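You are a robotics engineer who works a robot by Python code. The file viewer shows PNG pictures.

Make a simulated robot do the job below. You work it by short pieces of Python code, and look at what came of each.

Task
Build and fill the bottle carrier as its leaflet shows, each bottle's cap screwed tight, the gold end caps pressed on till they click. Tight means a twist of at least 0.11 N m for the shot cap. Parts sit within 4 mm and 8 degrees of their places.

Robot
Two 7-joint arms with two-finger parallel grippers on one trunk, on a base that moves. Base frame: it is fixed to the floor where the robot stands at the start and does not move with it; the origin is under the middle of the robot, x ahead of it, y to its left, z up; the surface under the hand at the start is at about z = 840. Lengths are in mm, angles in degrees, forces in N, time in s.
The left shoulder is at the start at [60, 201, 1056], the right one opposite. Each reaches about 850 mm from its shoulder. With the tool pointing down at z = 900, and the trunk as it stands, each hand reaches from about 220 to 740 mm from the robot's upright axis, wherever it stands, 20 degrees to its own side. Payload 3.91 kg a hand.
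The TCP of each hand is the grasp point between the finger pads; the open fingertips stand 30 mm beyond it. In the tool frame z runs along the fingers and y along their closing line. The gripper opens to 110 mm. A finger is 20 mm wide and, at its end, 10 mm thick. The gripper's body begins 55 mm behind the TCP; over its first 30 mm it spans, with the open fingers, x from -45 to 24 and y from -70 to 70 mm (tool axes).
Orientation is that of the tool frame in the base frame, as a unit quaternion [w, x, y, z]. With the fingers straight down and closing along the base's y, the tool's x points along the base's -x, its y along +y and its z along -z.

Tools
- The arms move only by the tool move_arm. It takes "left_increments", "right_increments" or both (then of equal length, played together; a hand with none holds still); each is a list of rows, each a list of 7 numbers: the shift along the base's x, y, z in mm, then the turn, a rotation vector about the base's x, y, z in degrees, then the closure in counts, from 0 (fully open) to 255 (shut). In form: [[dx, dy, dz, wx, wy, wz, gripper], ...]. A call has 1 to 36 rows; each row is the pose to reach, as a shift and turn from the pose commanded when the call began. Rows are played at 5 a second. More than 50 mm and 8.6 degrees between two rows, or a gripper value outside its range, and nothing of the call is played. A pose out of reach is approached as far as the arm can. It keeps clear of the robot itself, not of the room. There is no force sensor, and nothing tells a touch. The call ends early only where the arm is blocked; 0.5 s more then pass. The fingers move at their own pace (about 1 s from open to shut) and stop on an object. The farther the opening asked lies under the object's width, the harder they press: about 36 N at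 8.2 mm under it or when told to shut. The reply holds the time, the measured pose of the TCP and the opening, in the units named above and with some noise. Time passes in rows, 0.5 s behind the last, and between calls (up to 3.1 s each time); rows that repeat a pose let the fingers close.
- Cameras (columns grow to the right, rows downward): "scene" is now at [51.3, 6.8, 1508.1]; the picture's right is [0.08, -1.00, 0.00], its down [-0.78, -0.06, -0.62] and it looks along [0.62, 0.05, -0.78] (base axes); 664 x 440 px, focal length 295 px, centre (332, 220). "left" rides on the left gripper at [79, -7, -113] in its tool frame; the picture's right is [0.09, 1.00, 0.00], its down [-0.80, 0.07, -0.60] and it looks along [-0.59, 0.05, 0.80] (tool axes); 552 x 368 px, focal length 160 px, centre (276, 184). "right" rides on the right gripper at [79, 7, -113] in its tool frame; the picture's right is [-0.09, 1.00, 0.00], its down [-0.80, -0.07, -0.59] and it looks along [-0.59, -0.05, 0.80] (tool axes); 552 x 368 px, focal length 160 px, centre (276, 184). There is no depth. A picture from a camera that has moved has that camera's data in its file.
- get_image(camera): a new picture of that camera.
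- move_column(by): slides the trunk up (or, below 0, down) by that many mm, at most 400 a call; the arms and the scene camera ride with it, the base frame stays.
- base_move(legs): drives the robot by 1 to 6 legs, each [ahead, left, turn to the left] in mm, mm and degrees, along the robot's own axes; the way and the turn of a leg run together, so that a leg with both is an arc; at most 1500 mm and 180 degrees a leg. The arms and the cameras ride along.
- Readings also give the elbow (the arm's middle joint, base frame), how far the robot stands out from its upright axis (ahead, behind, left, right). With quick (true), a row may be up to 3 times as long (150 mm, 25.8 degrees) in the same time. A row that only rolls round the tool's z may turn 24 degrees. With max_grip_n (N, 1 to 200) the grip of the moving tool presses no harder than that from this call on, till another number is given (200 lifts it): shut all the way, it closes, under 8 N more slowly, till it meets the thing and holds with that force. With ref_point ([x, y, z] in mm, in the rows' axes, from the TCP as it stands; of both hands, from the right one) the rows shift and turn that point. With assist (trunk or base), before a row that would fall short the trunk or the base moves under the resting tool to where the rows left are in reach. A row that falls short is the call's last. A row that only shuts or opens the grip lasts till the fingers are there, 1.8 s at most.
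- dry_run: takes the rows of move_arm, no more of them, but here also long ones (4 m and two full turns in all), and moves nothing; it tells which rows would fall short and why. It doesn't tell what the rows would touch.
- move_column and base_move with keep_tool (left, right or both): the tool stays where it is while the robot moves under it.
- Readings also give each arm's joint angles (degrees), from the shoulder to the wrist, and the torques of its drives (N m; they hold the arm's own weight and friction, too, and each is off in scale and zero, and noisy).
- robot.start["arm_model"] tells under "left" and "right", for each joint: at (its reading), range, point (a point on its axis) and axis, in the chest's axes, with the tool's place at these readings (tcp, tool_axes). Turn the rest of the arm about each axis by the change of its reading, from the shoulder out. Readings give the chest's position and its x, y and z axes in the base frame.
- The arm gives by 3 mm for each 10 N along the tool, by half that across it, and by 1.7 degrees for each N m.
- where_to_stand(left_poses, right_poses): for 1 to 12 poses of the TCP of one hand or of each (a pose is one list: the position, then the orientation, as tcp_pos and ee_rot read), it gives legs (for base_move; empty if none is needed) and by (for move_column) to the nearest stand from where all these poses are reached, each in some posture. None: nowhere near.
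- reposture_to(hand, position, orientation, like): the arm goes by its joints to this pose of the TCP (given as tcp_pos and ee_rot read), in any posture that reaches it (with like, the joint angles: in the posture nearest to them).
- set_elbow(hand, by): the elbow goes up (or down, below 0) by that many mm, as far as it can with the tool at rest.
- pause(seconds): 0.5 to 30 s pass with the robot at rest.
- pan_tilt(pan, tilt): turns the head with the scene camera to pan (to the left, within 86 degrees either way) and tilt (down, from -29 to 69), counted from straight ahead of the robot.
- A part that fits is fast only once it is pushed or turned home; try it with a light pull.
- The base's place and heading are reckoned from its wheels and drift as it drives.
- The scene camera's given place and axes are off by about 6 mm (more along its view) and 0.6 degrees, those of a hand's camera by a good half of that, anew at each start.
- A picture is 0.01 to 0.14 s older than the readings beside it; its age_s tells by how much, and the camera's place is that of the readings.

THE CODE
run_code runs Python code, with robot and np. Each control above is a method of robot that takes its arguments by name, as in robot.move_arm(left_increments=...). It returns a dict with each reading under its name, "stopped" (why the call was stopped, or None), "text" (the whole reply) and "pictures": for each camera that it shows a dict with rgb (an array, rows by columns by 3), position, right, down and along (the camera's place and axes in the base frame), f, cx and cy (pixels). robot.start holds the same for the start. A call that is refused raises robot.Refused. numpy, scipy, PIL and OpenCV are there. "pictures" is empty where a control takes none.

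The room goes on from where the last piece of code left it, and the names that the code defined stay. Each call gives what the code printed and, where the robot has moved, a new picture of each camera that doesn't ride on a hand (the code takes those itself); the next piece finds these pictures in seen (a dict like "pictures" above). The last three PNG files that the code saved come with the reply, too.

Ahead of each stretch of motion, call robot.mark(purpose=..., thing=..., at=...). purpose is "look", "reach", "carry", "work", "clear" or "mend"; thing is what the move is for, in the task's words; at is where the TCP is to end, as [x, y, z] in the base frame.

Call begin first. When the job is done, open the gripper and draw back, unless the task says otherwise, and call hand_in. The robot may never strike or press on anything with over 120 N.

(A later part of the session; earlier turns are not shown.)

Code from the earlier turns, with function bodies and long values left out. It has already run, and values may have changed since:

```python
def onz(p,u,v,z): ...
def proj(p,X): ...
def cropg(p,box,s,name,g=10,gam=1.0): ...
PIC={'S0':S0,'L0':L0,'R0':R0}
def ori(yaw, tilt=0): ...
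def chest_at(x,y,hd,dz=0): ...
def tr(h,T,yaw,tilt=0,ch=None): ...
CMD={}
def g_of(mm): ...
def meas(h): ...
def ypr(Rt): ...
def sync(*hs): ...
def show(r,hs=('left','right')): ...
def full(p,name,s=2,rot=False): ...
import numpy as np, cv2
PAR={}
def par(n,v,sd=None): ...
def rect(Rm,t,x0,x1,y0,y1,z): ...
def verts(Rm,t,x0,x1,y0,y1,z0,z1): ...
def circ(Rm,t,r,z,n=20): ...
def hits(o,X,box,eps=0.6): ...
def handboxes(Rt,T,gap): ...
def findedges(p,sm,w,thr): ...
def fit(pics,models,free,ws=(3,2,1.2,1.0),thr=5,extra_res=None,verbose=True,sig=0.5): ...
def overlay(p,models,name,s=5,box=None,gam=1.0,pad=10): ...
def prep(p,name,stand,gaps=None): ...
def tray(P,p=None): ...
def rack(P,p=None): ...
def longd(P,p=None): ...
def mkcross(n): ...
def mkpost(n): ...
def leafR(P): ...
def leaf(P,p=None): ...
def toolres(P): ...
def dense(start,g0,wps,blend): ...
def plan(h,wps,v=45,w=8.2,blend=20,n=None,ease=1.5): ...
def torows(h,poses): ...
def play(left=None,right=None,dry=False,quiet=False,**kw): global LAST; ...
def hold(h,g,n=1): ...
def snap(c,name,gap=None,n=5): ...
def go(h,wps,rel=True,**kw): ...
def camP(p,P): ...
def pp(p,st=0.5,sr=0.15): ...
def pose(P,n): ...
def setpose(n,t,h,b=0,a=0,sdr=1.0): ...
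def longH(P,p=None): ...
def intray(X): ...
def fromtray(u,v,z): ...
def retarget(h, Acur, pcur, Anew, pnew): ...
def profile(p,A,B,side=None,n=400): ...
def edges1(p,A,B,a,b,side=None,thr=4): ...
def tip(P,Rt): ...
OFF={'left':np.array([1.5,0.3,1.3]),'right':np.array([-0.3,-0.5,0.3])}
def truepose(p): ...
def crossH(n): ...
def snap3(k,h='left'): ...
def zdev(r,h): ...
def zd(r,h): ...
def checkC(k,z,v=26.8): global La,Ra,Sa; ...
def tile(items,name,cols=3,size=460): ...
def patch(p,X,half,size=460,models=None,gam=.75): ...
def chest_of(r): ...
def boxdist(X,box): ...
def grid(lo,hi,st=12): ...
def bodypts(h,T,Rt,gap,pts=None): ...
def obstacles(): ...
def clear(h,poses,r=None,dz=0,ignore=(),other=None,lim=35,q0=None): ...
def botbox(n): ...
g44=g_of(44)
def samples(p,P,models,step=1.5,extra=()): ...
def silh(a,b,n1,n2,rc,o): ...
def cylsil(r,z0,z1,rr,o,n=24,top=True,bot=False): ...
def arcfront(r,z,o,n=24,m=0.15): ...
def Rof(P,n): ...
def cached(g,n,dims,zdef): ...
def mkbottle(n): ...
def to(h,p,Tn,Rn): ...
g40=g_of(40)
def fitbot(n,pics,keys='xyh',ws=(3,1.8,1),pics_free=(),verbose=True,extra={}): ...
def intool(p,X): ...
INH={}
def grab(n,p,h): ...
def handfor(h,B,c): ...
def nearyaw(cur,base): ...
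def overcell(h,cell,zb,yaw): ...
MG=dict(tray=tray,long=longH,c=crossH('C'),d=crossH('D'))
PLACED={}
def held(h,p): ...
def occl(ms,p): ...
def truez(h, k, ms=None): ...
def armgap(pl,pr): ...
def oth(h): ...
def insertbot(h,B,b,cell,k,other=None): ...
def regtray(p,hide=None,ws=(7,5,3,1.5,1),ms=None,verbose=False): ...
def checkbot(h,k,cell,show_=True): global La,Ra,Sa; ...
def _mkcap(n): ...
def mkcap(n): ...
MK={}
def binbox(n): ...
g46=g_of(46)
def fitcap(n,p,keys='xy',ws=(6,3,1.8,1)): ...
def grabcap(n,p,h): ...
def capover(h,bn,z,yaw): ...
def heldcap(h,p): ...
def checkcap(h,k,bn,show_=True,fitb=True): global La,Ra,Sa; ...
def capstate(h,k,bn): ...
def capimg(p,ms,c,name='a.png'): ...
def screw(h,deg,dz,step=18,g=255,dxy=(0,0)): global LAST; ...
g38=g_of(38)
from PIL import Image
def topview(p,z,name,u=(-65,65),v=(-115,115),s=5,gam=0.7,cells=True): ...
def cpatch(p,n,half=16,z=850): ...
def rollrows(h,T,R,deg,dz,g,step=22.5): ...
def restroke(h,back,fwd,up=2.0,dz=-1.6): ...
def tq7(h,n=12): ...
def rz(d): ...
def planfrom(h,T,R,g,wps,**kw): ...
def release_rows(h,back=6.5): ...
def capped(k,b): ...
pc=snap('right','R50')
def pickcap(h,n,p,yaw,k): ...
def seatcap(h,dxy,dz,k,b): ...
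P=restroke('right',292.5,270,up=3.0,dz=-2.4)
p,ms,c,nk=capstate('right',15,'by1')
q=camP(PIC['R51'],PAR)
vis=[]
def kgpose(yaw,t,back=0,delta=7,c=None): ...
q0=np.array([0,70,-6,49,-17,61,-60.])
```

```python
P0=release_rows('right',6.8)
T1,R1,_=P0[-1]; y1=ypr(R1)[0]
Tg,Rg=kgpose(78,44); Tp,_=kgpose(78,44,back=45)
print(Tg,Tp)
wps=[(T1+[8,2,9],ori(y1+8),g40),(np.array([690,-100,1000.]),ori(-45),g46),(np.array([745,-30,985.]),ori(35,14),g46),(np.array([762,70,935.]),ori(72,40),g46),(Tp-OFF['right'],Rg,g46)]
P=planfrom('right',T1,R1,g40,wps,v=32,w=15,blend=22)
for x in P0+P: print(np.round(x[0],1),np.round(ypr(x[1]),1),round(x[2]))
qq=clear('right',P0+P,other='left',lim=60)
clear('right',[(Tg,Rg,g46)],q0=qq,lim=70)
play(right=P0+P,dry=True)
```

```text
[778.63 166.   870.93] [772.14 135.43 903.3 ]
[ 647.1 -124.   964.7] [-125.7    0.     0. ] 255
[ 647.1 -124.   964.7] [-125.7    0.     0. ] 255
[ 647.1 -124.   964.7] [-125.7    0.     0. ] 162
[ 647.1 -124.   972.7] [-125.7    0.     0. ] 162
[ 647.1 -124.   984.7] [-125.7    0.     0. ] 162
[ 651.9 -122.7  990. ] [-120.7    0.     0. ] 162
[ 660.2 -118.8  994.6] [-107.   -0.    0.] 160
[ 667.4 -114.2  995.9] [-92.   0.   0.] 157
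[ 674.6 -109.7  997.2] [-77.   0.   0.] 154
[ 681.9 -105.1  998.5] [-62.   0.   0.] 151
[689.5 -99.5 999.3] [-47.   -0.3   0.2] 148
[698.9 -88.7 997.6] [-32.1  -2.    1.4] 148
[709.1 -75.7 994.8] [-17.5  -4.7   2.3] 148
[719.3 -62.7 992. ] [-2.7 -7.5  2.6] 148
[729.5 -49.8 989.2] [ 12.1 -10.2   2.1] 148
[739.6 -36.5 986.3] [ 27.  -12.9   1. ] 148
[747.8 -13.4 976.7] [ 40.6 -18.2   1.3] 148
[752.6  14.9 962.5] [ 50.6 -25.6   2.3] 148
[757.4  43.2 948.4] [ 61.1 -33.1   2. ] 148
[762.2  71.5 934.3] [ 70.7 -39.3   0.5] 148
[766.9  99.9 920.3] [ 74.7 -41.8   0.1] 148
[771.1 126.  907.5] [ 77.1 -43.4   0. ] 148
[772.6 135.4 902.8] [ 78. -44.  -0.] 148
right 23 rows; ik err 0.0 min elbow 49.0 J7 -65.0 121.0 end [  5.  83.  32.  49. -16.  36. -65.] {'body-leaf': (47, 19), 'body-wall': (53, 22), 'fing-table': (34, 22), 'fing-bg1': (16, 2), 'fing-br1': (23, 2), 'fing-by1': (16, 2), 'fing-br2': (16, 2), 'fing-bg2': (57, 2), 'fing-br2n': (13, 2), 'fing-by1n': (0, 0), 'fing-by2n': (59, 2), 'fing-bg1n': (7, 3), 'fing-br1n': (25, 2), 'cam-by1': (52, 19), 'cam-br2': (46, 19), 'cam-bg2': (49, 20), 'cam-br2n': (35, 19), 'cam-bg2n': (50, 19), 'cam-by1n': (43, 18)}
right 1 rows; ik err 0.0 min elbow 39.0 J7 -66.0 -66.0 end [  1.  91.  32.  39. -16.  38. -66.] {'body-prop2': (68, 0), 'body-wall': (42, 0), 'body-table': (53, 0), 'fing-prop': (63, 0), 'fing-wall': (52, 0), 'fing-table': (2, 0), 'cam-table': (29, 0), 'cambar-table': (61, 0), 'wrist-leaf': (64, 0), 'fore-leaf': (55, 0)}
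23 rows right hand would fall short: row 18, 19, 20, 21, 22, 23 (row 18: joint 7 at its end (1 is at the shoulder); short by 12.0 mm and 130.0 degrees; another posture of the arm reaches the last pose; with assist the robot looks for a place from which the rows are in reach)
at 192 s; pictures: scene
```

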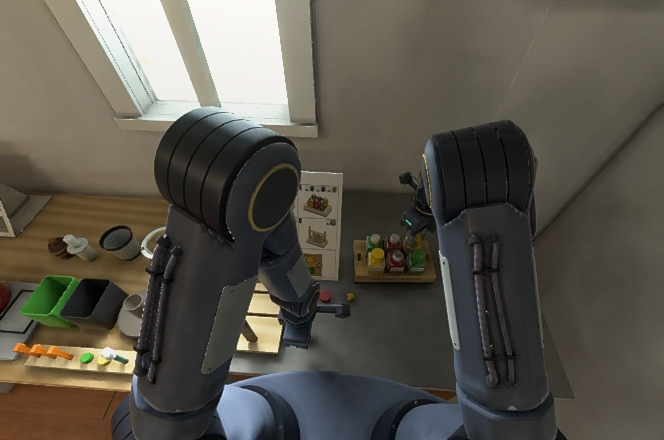

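```python
def release_rows(h,back=6.5,roll=0):
    T,R=CMD[h]; R1=rz(back)@R; T1=T+[0,0,0.4]
    return [(T1,R1,255),(T1,R1,255),(T1,R1,g40),(T1+[0,0,7],rz(roll*0.2)@R1,g40),(T1+[0,0,15],rz(roll*0.6)@R1,g40),(T1+[0,0,24],rz(roll)@R1,g40)]
P0=release_rows('right',6.8,50)
T1,R1,_=P0[-1]; y1=ypr(R1)[0]
wps=[(np.array([665,-116,998.]),ori(y1+18),g46),(np.array([740,-40,988.]),ori(25,12),g46),(np.array([762,70,935.]),ori(72,40),g46),(Tp-OFF['right'],Rg,g46)]
P=planfrom('right',T1,R1,g40,wps,v=32,w=15,blend=22)
for x in P0+P: print(np.round(x[0],1),np.round(ypr(x[1]),1),round(x[2]))
qq=clear('right',P0+P,other='left',lim=50)
robot.mark(purpose='clear',thing='yellow cap on the far right bottle',at=[float(x) for x in T1])
r=play(right=P0,quiet=True)
pc=snap('right','R54')
capped('ky2','by1'); INH.pop('right',None)
topview(pc,917.2,'a.png',u=(-75,75))
play(right=P+[(Tg,Rg,g46)],dry=True)
```

```text
[ 647.1 -124.   964.7] [-125.7    0.     0. ] 255
[ 647.1 -124.   964.7] [-125.7    0.     0. ] 255
[ 647.1 -124.   964.7] [-125.7    0.     0. ] 162
[ 647.1 -124.   971.7] [-115.7    0.     0. ] 162
[ 647.1 -124.   979.7] [-95.7   0.    0. ] 162
[ 647.1 -124.   988.7] [-75.7   0.    0. ] 162
[ 651.8 -121.9  991.1] [-70.9   0.    0. ] 158
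[ 664.6 -114.8  996.2] [-57.8  -0.3   0.3] 148
[ 677.8 -103.   996.3] [-43.7  -1.8   1.3] 148
[690.6 -90.  994.6] [-29.6  -3.9   2. ] 148
[703.5 -77.  992.9] [-15.5  -6.2   2.3] 148
[716.3 -64.  991.2] [-1.3 -8.4  2. ] 148
[729.2 -50.9 989.4] [ 12.9 -10.5   1.1] 148
[740.3 -33.1 984.2] [ 26.8 -13.8   1. ] 148
[746.7  -6.6 971.9] [ 38.3 -20.3   2.6] 148
[752.1  20.4 958.9] [ 49.3 -27.4   3.3] 148
[757.5  47.5 945.9] [ 61.2 -34.4   2.3] 148
[762.6  74.5 932.8] [ 71.1 -39.7   0.4] 148
[767.1 101.6 919.5] [ 74.8 -41.9   0.1] 148
[771.2 126.4 907.2] [ 77.1 -43.4   0. ] 148
[772.6 135.4 902.8] [ 78. -44.  -0.] 148
right 21 rows; ik err 0.0 min elbow 49.0 J7 -64.0 120.0 end [  5.  83.  33.  49. -18.  37. -64.] {'body-leaf': (47, 16), 'fing-table': (34, 20), 'fing-bg1': (16, 2), 'fing-br1': (23, 2), 'fing-by1': (16, 2), 'fing-br2': (16, 2), 'fing-br2n': (13, 2), 'fing-by1n': (0, 0), 'fing-bg1n': (4, 3), 'fing-br1n': (25, 2), 'cam-br2': (45, 17), 'cam-bg2': (49, 18), 'cam-br2n': (34, 16), 'cam-bg2n': (49, 17), 'cam-by1n': (40, 16)}
Traceback (most recent call last):
  File "code111", line 11, in <module>
    r=play(right=P0,quiet=True)
Refused: row 4 steps farther than a row can; nothing moved
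at 192 s; pictures: scene
```

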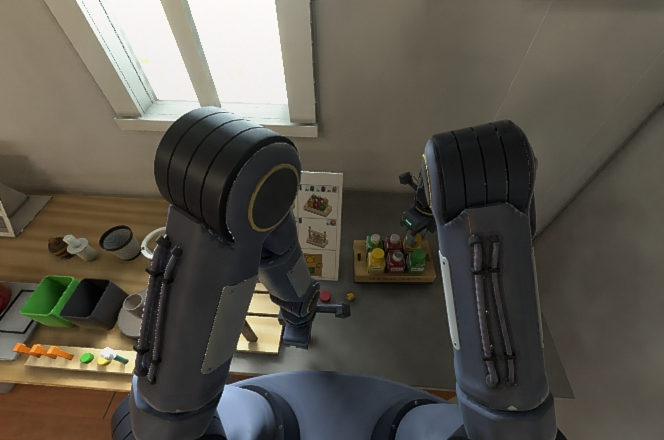

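```python
def release_rows(h,back=6.5,roll=0):
    T,R=CMD[h]; R1=rz(back)@R; T1=T+[0,0,0.4]
    return [(T1,R1,255),(T1,R1,255),(T1,R1,g38)]+[(T1+[0,0,z],rz(roll*(i+1)/4)@R1,g38) for i,z in enumerate((5,12,19,26))]
P0=release_rows('right',6.8,33.6)
T1,R1,_=P0[-1]; y1=ypr(R1)[0]
wps=[(np.array([665,-116,998.]),ori(y1+24),g46),(np.array([740,-40,988.]),ori(25,12),g46),(np.array([762,70,935.]),ori(72,40),g46),(Tp-OFF['right'],Rg,g46)]
P=planfrom('right',T1,R1,g38,wps,v=32,w=15,blend=22)
qq=clear('right',P0+P,other='left',lim=50)
robot.mark(purpose='clear',thing='yellow cap on the far right bottle',at=[float(x) for x in T1])
r=play(right=P0,quiet=True)
pc=snap('right','R54')
capped('ky2','by1'); INH.pop('right',None)
topview(pc,917.2,'a.png',u=(-75,75))
play(right=P+[(Tg,Rg,g46)],dry=True)
```

```text
right 23 rows; ik err 0.0 min elbow 49.0 J7 -64.0 120.0 end [  5.  83.  33.  49. -17.  37. -64.] {'body-leaf': (47, 18), 'fing-table': (34, 22), 'fing-bg1': (16, 2), 'fing-br1': (23, 2), 'fing-by1': (16, 2), 'fing-br2': (16, 2), 'fing-br2n': (14, 2), 'fing-by1n': (0, 0), 'fing-bg1n': (5, 3), 'fing-br1n': (25, 2), 'cam-br2': (45, 19), 'cam-bg2': (49, 20), 'cam-br2n': (34, 18), 'cam-bg2n': (49, 19), 'cam-by1n': (40, 18)}
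17 rows every row is in reach
at 194 s; pictures: scene, a.png
```

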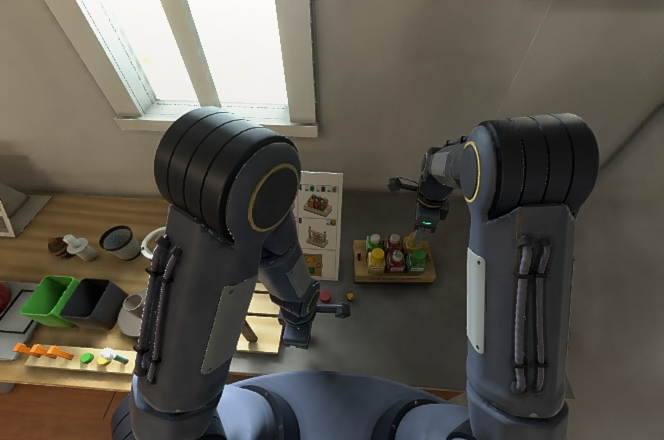

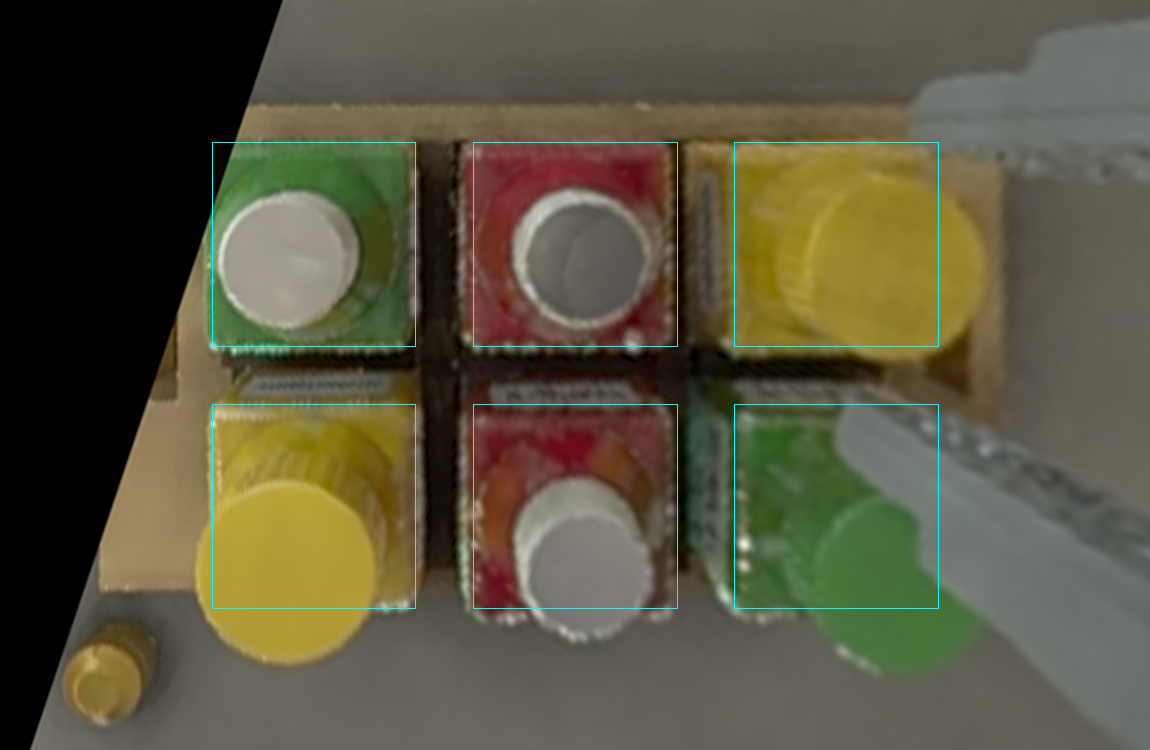

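```python
robot.mark(purpose='reach',thing='green cap behind the leaflet',at=[float(x) for x in Tp])
r=play(right=P,quick=True)
p=snap('right','R55')
full(p,'b.png',2)
tile([cpatch(p,'kg2',26)],'a.png',cols=1)
```

```text
t 197.3 stopped None
right read [771.  137.6 903.8] cam [770.79 136.72 903.87] ypr [ 77.55 -44.12   0.25] gap 46.3 q [  5.  82.  33.  50. -17.  36. -64.] elbow [ 532. -195. 1176.]
   dev [-1.84  1.3   1.07] read-dev [-1.64  2.17  1.  ] rot [ 0.16  0.15 -0.28] tq [ -6.85 -28.33   3.31  -3.53   0.28  -0.15   0.12]
base [108.9, -14.7, 8.1] chest [107.3, -11.4, 1145.8]
at 197 s; pictures: scene, b.png, a.png
```

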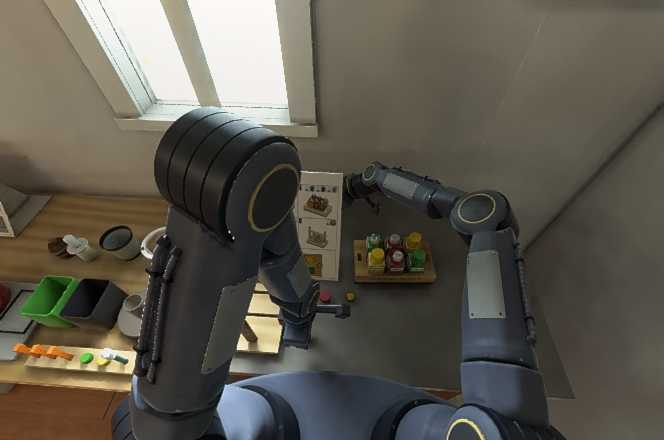

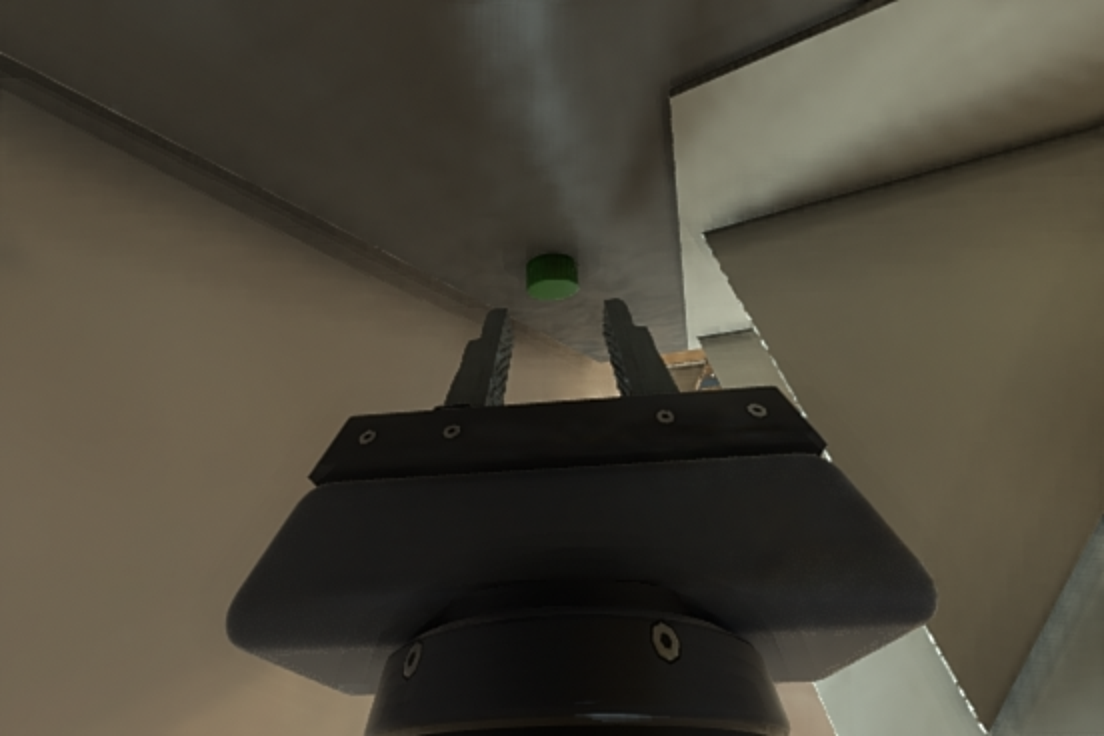

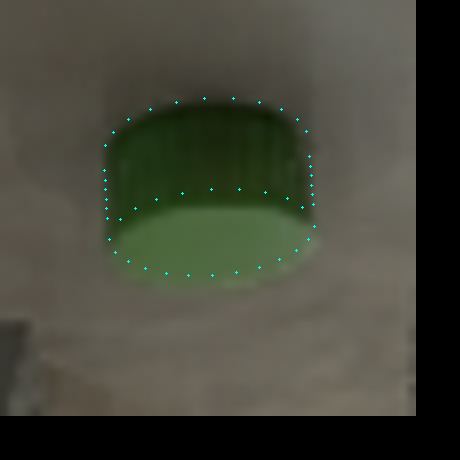

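```python
pics=[PIC[k] for k in ['R55','R51','R52','R53','Rc13','R9','Rc9']]
pics=[x for x in pics]
free=['kg2x','kg2y']+pp(PIC['R55'],1.0,0.35)+pp(PIC['R51'],1.0,0.3)+pp(PIC['R52'],1.0,0.3)
print(free)
fit(pics,{'kg2':MK['kg2']},free,ws=(4,2.5,1.5,1),thr=3)
tile([cpatch(x,'kg2',22) for x in pics[:6]],'a.png',cols=3)
print(intool(p,np.array([PAR['kg2x'],PAR['kg2y'],847.3])), truepose(p)[0])
```

```text
['kg2x', 'kg2y', 'R55_0', 'R55_1', 'R55_2', 'R55_3', 'R55_4', 'R55_5', 'R51_0', 'R51_1', 'R51_2', 'R51_3', 'R51_4', 'R51_5', 'R52_0', 'R52_1', 'R52_2', 'R52_3', 'R52_4', 'R52_5']
kg2x=781.15(0.09), kg2y=177.87(0.12), R55_0=-0.26(0.45), R55_1=-0.56(0.77), R55_2=-1.17(0.53), R55_3=-0.18(0.32), R55_4=0.05(0.33), R55_5=0.01(0.34), R51_0=0.08(0.85), R51_1=0.19(0.92), R51_2=0.03(0.86), R51_3=0.21(0.17), R51_4=-0.03(0.29), R51_5=-0.04(0.17), R52_0=0.22(0.84), R52_1=-0.25(0.90), R52_2=-0.25(0.84), R52_3=0.13(0.17), R52_4=-0.06(0.29), R52_5=-0.10(0.17)
[('R55', 'kg2', 43, 0.21), ('R51', 'kg2', 51, 0.4), ('R52', 'kg2', 62, 0.27), ('R53', 'kg2', 47, 0.37), ('Rc13', 'kg2', 41, 0.16), ('R9', 'kg2', 65, 0.36), ('Rc9', 'kg2', 65, 0.56)]
[ 7.46 -1.69 69.72] [[-0.16 -0.98  0.15]
 [-0.7   0.21  0.68]
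 [-0.69  0.   -0.72]]
at 197 s; pictures: a.png
```

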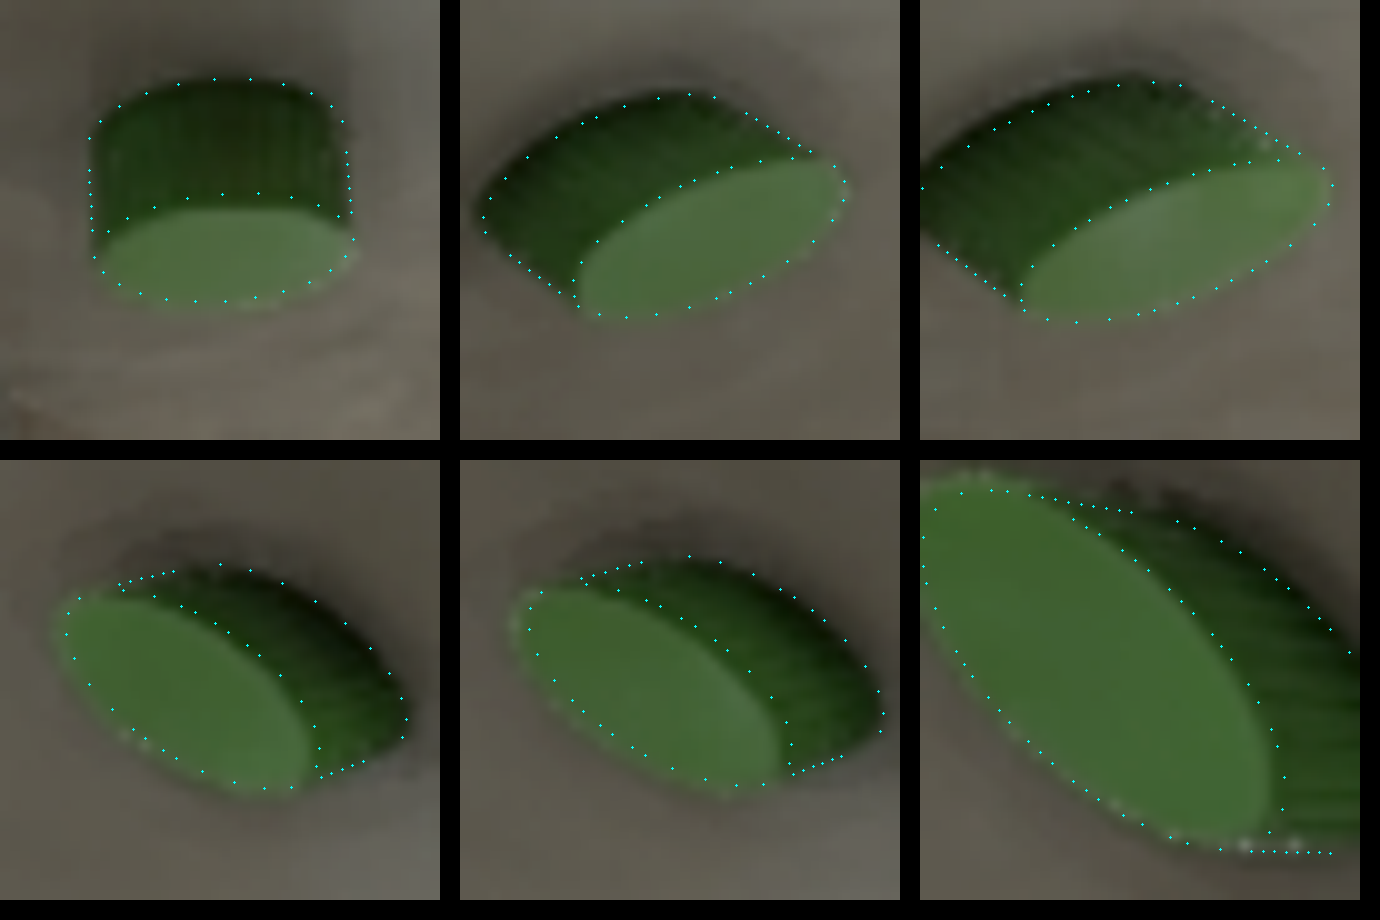

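```python
Tg,Rg=kgpose(78,44,delta=6.5); Tg=Tg+[0,0,0.5]
Tc,Rc=to('right',p,Tg,Rg); print(Tg,Tc,ypr(Rc))
robot.mark(purpose='reach',thing='green cap behind the leaflet',at=[float(x) for x in Tg])
P=plan('right',[(Tc,Rc,g44)],v=15)
r=play(right=P)
p=snap('right','R56')
free=['kg2x','kg2y']+pp(p,0.8,0.2)
sv=(PAR['kg2x'],PAR['kg2y'])
fit([p],{'kg2':MK['kg2']},pp(p,1.5,0.2),ws=(4,2.5,1.5,1),thr=3)
print(intool(p,np.array([PAR['kg2x'],PAR['kg2y'],847.3])), 'wanted',Rg.T@(np.array([PAR['kg2x'],PAR['kg2y'],847.3])-Tg))
tile([cpatch(p,'kg2',32)],'a.png',cols=1,size=700)
```

```text
[778.17 163.84 871.43] [780.27 163.11 871.54] [ 78.45 -44.06  -0.27]
t 199.9 stopped None
right read [780.4 163.7 871. ] cam [779.82 163.35 871.49] ypr [ 78.62 -44.45  -0.3 ] gap 43.7 q [  2.  90.  34.  39. -17.  38. -67.] elbow [ 529. -166. 1140.]
   dev [-0.45  0.24 -0.05] read-dev [ 0.13  0.59 -0.54] rot [ 0.38 -0.1   0.15] tq [ -6.88 -29.13   3.21  -3.96   0.25  -0.09   0.  ]
base [108.9, -14.7, 8.1] chest [107.3, -11.3, 1145.8]
R56_0=-0.43(0.24), R56_1=-0.64(0.80), R56_2=-0.59(0.35), R56_3=-0.05(0.20), R56_4=0.00(0.20), R56_5=0.00(0.20)
[('R56', 'kg2', 48, 0.15)]
[ 5.64  1.41 27.5 ] wanted [ 6.44 -0.   27.32]
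at 200 s; pictures: scene, a.png
```

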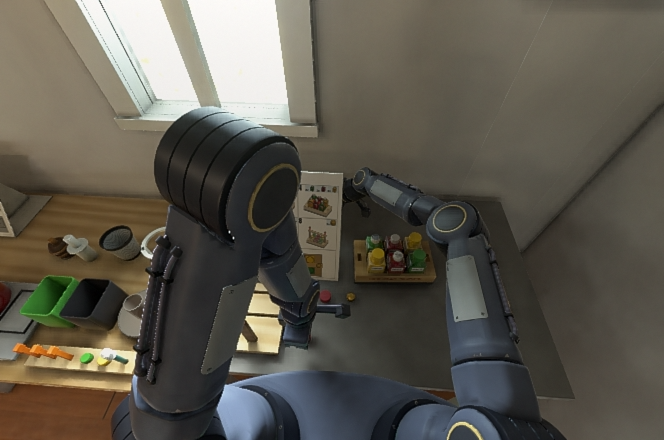

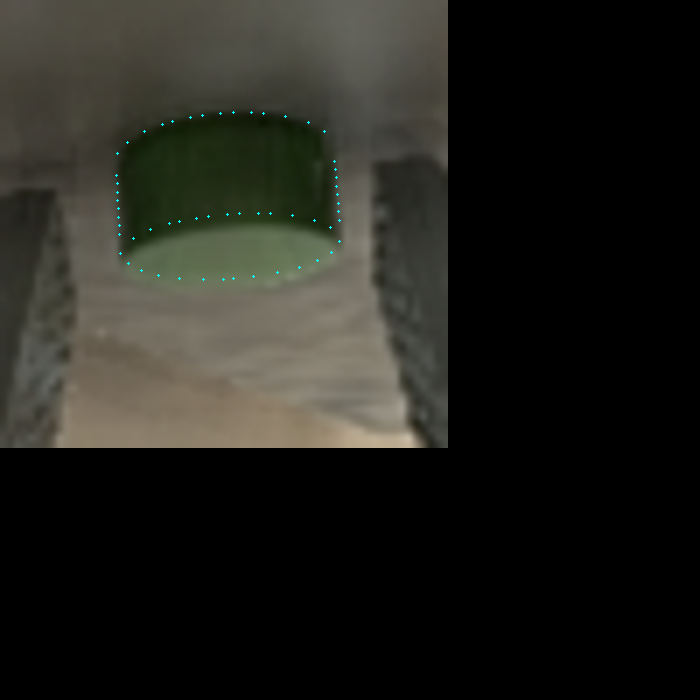

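```python
r=hold('right',255)
p=snap('right','R57')
for i in range(6): 
    pass
grabcap('kg2',p,'right')
tile([cpatch(p,'kg2',32)],'a.png',cols=1,size=700)
print(INH['right'])
```

```text
kg2x=781.76(0.21), kg2y=179.31(0.78), kg2z=853.95(0.33)
[('R57', 'kg2', 44, 0.14)]
in hand [ 0.85  1.36 23.74]
('kg2', array([[-0.14, -0.7 , -0.7 ],
       [-0.98,  0.2 , -0.  ],
       [ 0.14,  0.69, -0.71]]), array([ 0.85,  1.36, 23.74]))
at 200 s; pictures: a.png
```

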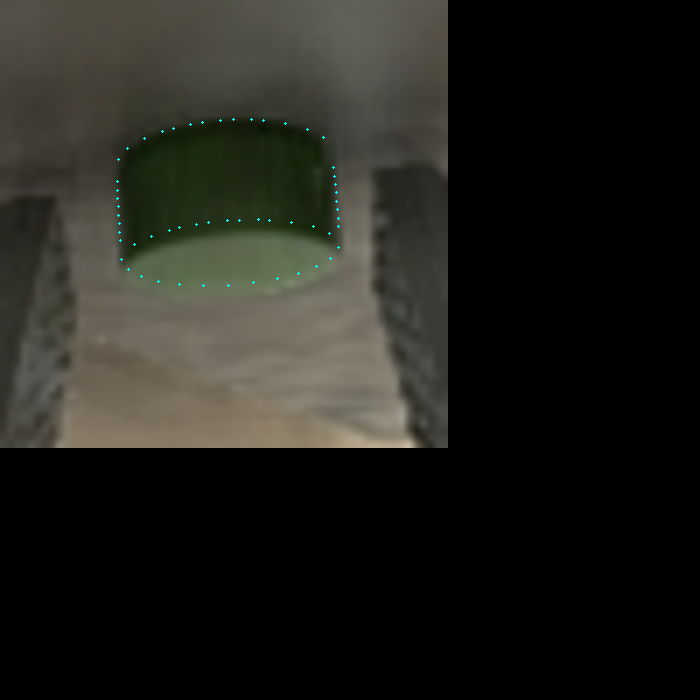

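```python
r=play(right=hold('right',255),max_grip_n=12)
p=snap('right','R58')
grabcap('kg2',p,'right')
tile([cpatch(p,'kg2',32)],'a.png',cols=1,size=700)
print(INH['right'])
```

```text
t 201.2 stopped None
right read [780.5 163.6 871.5] cam [779.26 163.43 873.98] ypr [ 78.43 -44.33   0.01] gap 30.5 q [  2.  90.  34.  39. -17.  38. -67.] elbow [ 529. -166. 1140.]
   dev [-1.01  0.32  2.44] read-dev [ 0.23  0.49 -0.04] rot [0.3  0.14 0.17] tq [ -7.4  -28.92   2.7   -3.21   0.28  -0.12   0.12]
base [108.9, -14.7, 8.1] chest [107.3, -11.3, 1145.8]
kg2x=782.43(0.44), kg2y=183.10(1.12), kg2z=853.95(0.47)
[('R58', 'kg2', 33, 0.41)]
in hand [-0.25  0.84 28.23]
('kg2', array([[-0.14, -0.7 , -0.7 ],
       [-0.98,  0.2 ,  0.  ],
       [ 0.14,  0.68, -0.72]]), array([-0.25,  0.84, 28.23]))
at 201 s; pictures: scene, a.png
```

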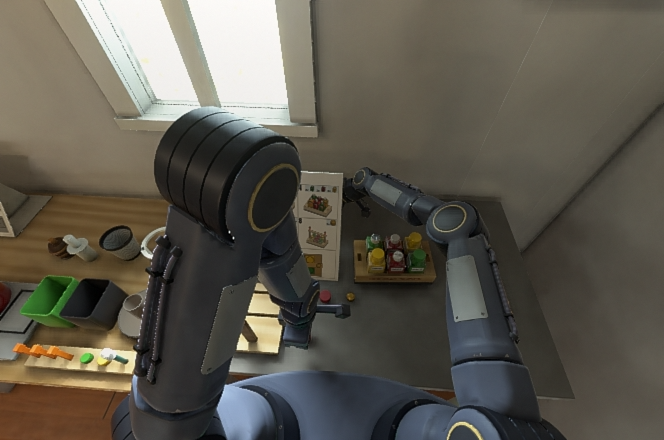

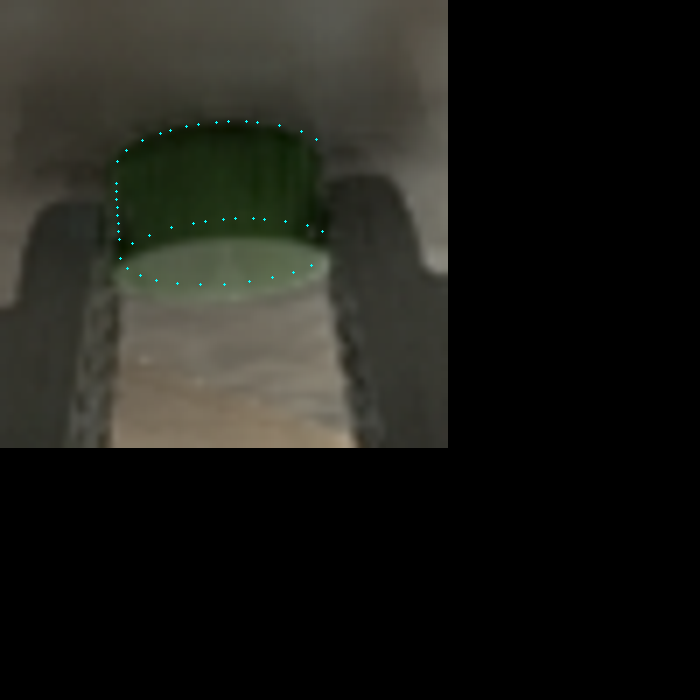

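```python
box=(252,132,308,176)
cropg(PIC['R57'],box,14,'a.png',g=5,gam=0.6); cropg(PIC['R58'],box,14,'b.png',g=5,gam=0.6)
a=Image.open('a.png'); b=Image.open('b.png'); c_=Image.new('RGB',(a.width*2+6,a.height)); c_.paste(a,(0,0)); c_.paste(b,(a.width+6,0)); c_.save('a.png'); b.resize((10,10)).save('b.png')
```

```text
at 201 s; pictures: a.png, b.png
```

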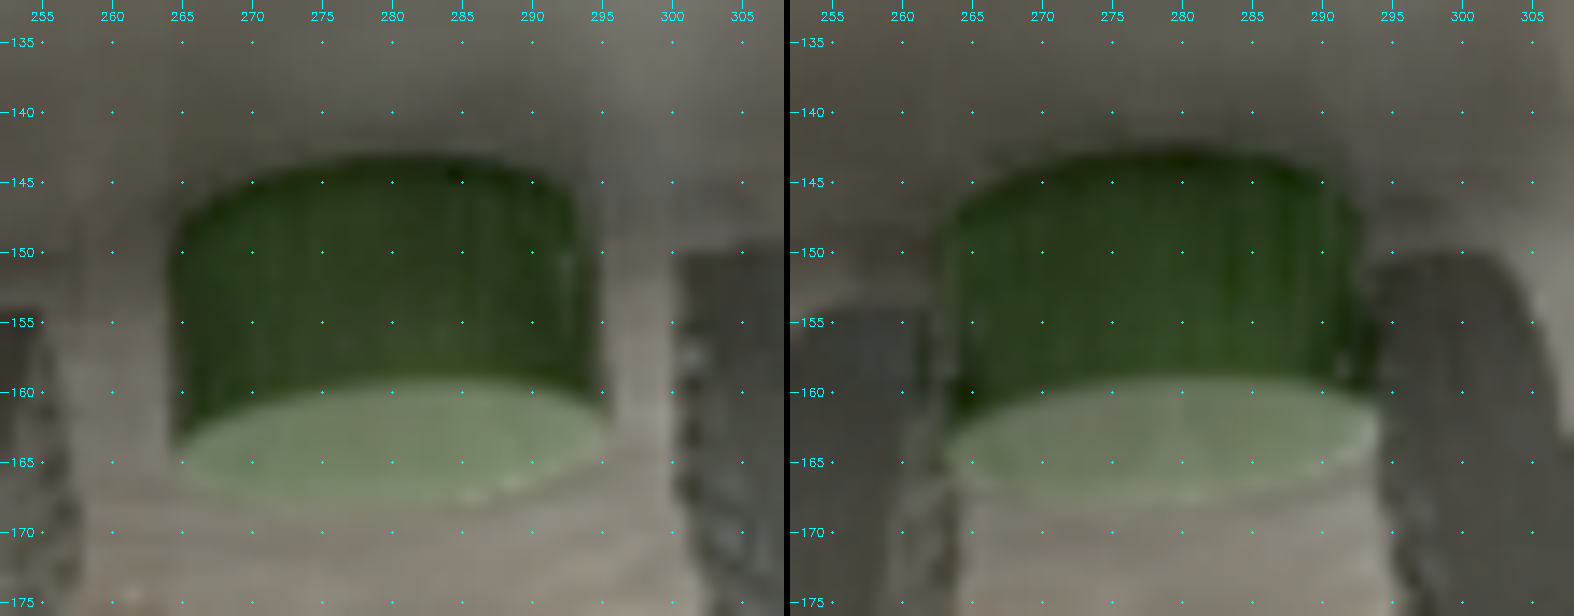

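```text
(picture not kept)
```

```python
n_,Rin,tin=INH['right']; INH['right']=(n_,Rin,np.array([0.85,0.1,23.7]))
def capover2(h,bn,z,yaw):
    n_,Rin,tin=INH[h]
    # tool rotation with the cap level and given tool yaw
    R=Rin.T.copy(); y0=ypr(R)[0]; R=rz(yaw-y0)@R
    c=np.array([PAR[bn+'x'],PAR[bn+'y'],z])
    return c-R@tin,R
Th,Rh=capover2('right','bg2',943.3+20,105); print(Th,ypr(Rh),(Rh@Rin)[:,2])
T0,R0=CMD['right']; d=R0[:,2]
wps=[(T0+[0,0,8]-d*12,R0,255),(np.array([765,75,950.]),ori(80,44),255),(np.array([725,-15,990.]),ori(92,44),255),(Th+[22,-3,9],ori(103,44),255),(Th-OFF['right'],Rh,255)]
P=plan('right',wps,v=30,w=8,blend=20)
for x in P: print(np.round(x[0],1),np.round(ypr(x[1]),1),round(x[2]))
qq=clear('right',P,other='left',lim=55)
play(right=P,dry=True)
```

```text
[629.92 -37.27 980.85] [105.   -44.33   0.01] [-0.  0.  1.]
[779.4 159.  879.9] [ 78.5 -44.1  -0.3] 255
[776.3 141.5 898.5] [ 78.7 -44.1  -0.2] 255
[772.5 119.5 915.6] [ 79.1 -44.   -0.1] 255
[768.8  97.5 932.6] [ 79.6 -44.   -0.1] 255
[763.8  75.  948.6] [ 80.5 -44.   -0. ] 255
[754.5  51.4 960.5] [ 83.2 -44.   -0. ] 255
[743.9  27.6 971.1] [ 86.3 -44.    0. ] 255
[733.3   3.8 981.7] [ 89.5 -44.   -0. ] 255
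[716.4 -16.6 989.3] [ 93.2 -44.   -0. ] 255
[690.4 -27.  989.9] [ 97.2 -44.   -0. ] 255
[663.7 -35.8 989.5] [101.2 -44.    0. ] 255
[638.9 -38.5 984.1] [104.2 -44.2   0. ] 255
[630.4 -37.3 980.3] [105.  -44.3   0. ] 255
right 13 rows; ik err 0.0 min elbow 40.0 J7 -88.0 -65.0 end [ 33.  59.  44.  86. -17.  53. -88.] {'body-leaf': (52, 3), 'body-wall': (43, 0), 'fing-table': (11, 0), 'fing-br1': (50, 12), 'fing-br2': (43, 12), 'fing-by2': (40, 12), 'fing-bg2': (33, 12), 'fing-br2n': (27, 12), 'fing-bg2n': (5, 12), 'fing-by2n': (28, 12), 'fing-br1n': (39, 12), 'cam-table': (38, 0), 'cam-by1n': (44, 12)}
13 rows every row is in reach
at 201 s; pictures: scene
```

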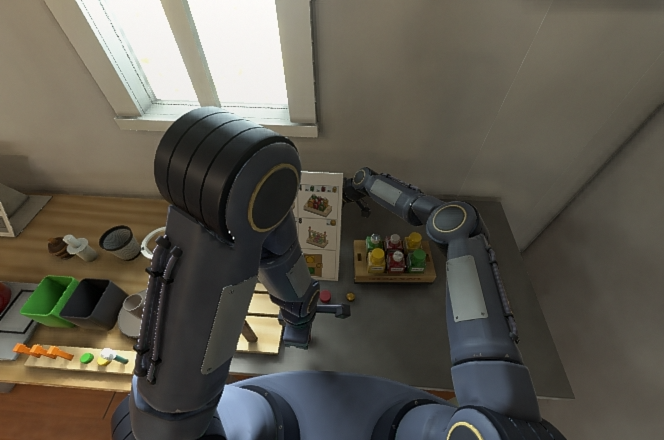

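```python
robot.mark(purpose='carry',thing='green cap to the far left green bottle',at=[float(x) for x in Th])
r=play(right=P)
p=snap('right','R59'); S=snap('scene','S59')
full(p,'b.png',2)
X=np.array([PAR['bg2x'],PAR['bg2y'],948])
tile([patch(p,X,40,models={'b':PLACED['bg2']}),patch(S,X,18,models={'b':PLACED['bg2']}),patch(S,X,18)],'a.png',cols=3)
```

```text
t 204.4 stopped None
right read [630.8 -36.5 981.3] cam [631.05 -37.41 981.63] ypr [105.24 -44.34  -0.29] gap 30.0 q [ 33.  58.  45.  87. -17.  53. -88.] elbow [ 462. -376. 1257.]
   dev [ 0.62 -0.14  1.29] read-dev [0.38 0.77 0.95] rot [ 0.07 -0.2   0.03] tq [ -5.7  -22.55   4.85  -2.43   0.37   0.14   0.04]
base [108.9, -14.7, 8.1] chest [107.6, -12.0, 1143.9]
at 204 s; pictures: scene, b.png, a.png
```

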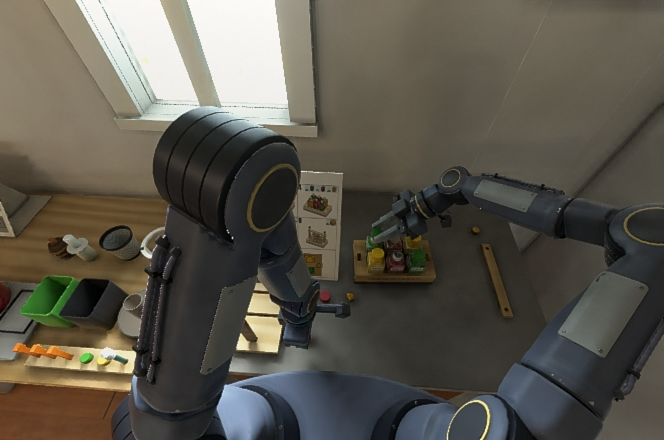

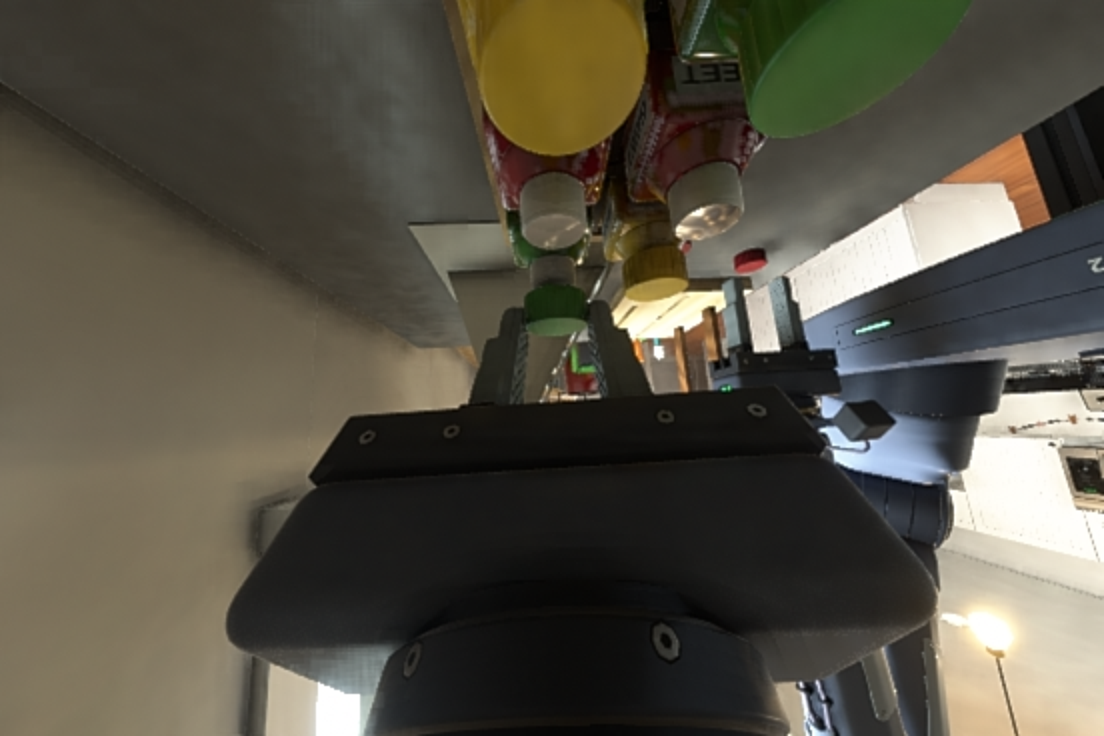

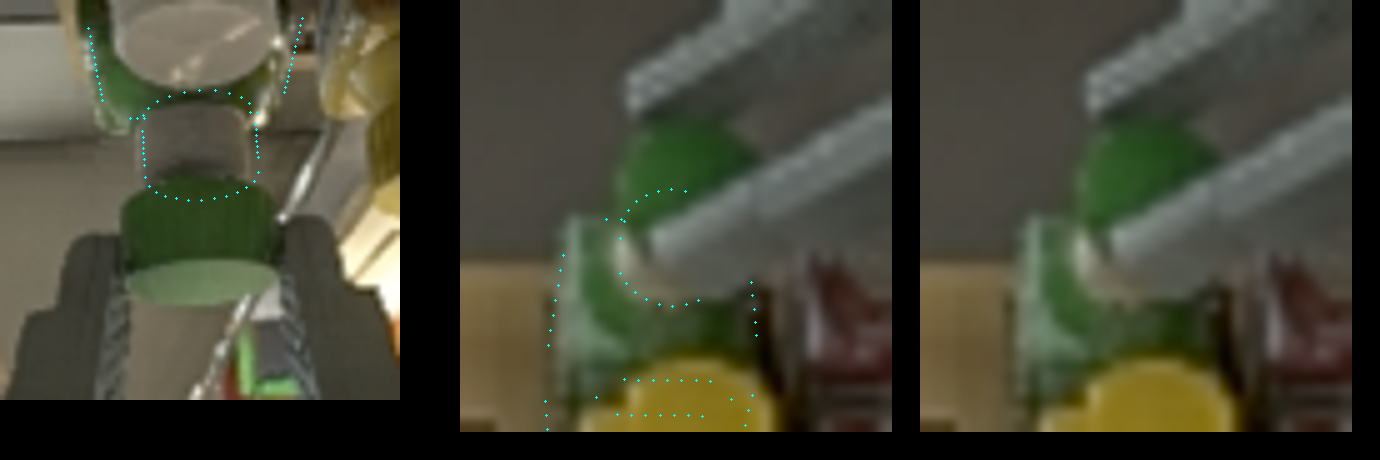

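```python
def neckm(n):
    def f(P,p=None):
        A=PLACED[n](P,p)
        seg=A[0] if isinstance(A,tuple) else A
        keep=seg[:,:,2].min(1)>929
        return (seg[keep],None) if isinstance(A,tuple) else seg[keep]
    return f
ms={n:neckm(n) for n in ['br2','br1','bg2']}
try:
    fit([p],ms,pp(p,1.2,0.3),ws=(3,2,1.2,1),thr=4)
except Exception as e:
    import traceback; traceback.print_exc()
Rt_,Tt_=truepose(p)
c=Tt_+Rt_@INH['right'][2]; print('cap by grip',c,'neck',PAR['bg2x'],PAR['bg2y'])
PAR['kg2x'],PAR['kg2y'],PAR['kg2z']=c
overlay(p,dict(ms,k=MK['kg2']),'a.png',s=9,box=(245,75,380,175),gam=0.7)
overlay(S,{'k':MK['kg2'],'b':ms['bg2'],'b2':ms['br2'],'b3':ms['br1'],'t':MG['tray']},'b.png',s=16,box=(350,215,410,275),gam=0.7)
```

```text
Traceback (most recent call last):
  File "code121", line 10, in <module>
    fit([p],ms,pp(p,1.2,0.3),ws=(3,2,1.2,1),thr=4)
    ~~~^^^^^^^^^^^^^^^^^^^^^^^^^^^^^^^^^^^^^^^^^^^
  File "<string>", line 74, in fit
  File "<string>", line 6, in samples
  File "<string>", line 39, in samples
TypeError: 'NoneType' object is not iterable
cap by grip [626.87 -22.01 964.09] neck 625.6923506492008 -21.887832201550545
Traceback (most recent call last):
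  File "code121", line 16, in <module>
    overlay(p,dict(ms,k=MK['kg2']),'a.png',s=9,box=(245,75,380,175),gam=0.7)
    ~~~~~~~^^^^^^^^^^^^^^^^^^^^^^^^^^^^^^^^^^^^^^^^^^^^^^^^^^^^^^^^^^^^^^^^^
TypeError: 'NoneType' object is not iterable
at 204 s; pictures: none, as the robot has not moved
```

```python
A=PLACED['bg2'](PAR,p); print(type(A[1]), np.shape(A[1]) if not isinstance(A[1],list) else (len(A[1]),A[1][:2]), A[0].shape)
def neckm(n):
    def f(P,p=None):
        seg,nr=PLACED[n](P,p)
        keep=np.where(seg[:,:,2].min(1)>929)[0]
        return seg[keep],[nr[i] for i in keep]
    return f
ms={n:neckm(n) for n in ['br2','br1','bg2']}
fit([p],ms,pp(p,1.2,0.3),ws=(3,2,1.2,1),thr=4)
Rt_,Tt_=truepose(p)
c=Tt_+Rt_@INH['right'][2]; print('cap by grip',c,'neck',PAR['bg2x'],PAR['bg2y'])
PAR['kg2x'],PAR['kg2y'],PAR['kg2z']=c
overlay(p,dict(ms,k=MK['kg2']),'a.png',s=9,box=(245,75,380,175),gam=0.7)
overlay(S,{'k':MK['kg2'],'b':ms['bg2'],'b2':ms['br2'],'b3':ms['br1'],'t':MG['tray']},'b.png',s=16,box=(350,215,410,275),gam=0.7)
```

```text
<class 'NoneType'> () (78, 2, 3)
Traceback (most recent call last):
  File "code122", line 9, in <module>
    fit([p],ms,pp(p,1.2,0.3),ws=(3,2,1.2,1),thr=4)
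    ~~~^^^^^^^^^^^^^^^^^^^^^^^^^^^^^^^^^^^^^^^^^^^
  File "code122", line 6, in f
    return seg[keep],[nr[i] for i in keep]
                      ~~^^^
IndexError: list index out of range
at 204 s; pictures: none, as the robot has not moved
```

```python
def neckm(n):
    def f(P,p=None):
        seg,nr=PLACED[n](P,p)
        keep=np.where(seg[:,:,2].min(1)>929)[0]
        return seg[keep],(nr if nr is not None else [])
    return f
ms={n:neckm(n) for n in ['br2','br1','bg2']}
fit([p],ms,pp(p,1.2,0.3),ws=(3,2,1.2,1),thr=4)
Rt_,Tt_=truepose(p)
c=Tt_+Rt_@INH['right'][2]; print('cap by grip',c,'neck',PAR['bg2x'],PAR['bg2y'])
PAR['kg2x'],PAR['kg2y'],PAR['kg2z']=c
overlay(p,dict(ms,k=MK['kg2']),'a.png',s=9,box=(245,75,380,175),gam=0.7)
overlay(S,{'k':MK['kg2'],'b':ms['bg2'],'b2':ms['br2'],'b3':ms['br1'],'t':MG['tray']},'b.png',s=16,box=(350,215,410,275),gam=0.7)
```

```text
R59_0=-1.18(0.15), R59_1=-0.70(0.28), R59_2=-0.84(0.24), R59_3=-0.19(0.24), R59_4=0.11(0.18), R59_5=0.23(0.15)
[('R59', 'br2', 48, 0.24), ('R59', 'br1', 45, 0.29), ('R59', 'bg2', 25, 0.3)]
cap by grip [625.59 -22.78 963.21] neck 625.6923506492008 -21.887832201550545
at 204 s; pictures: a.png, b.png
```

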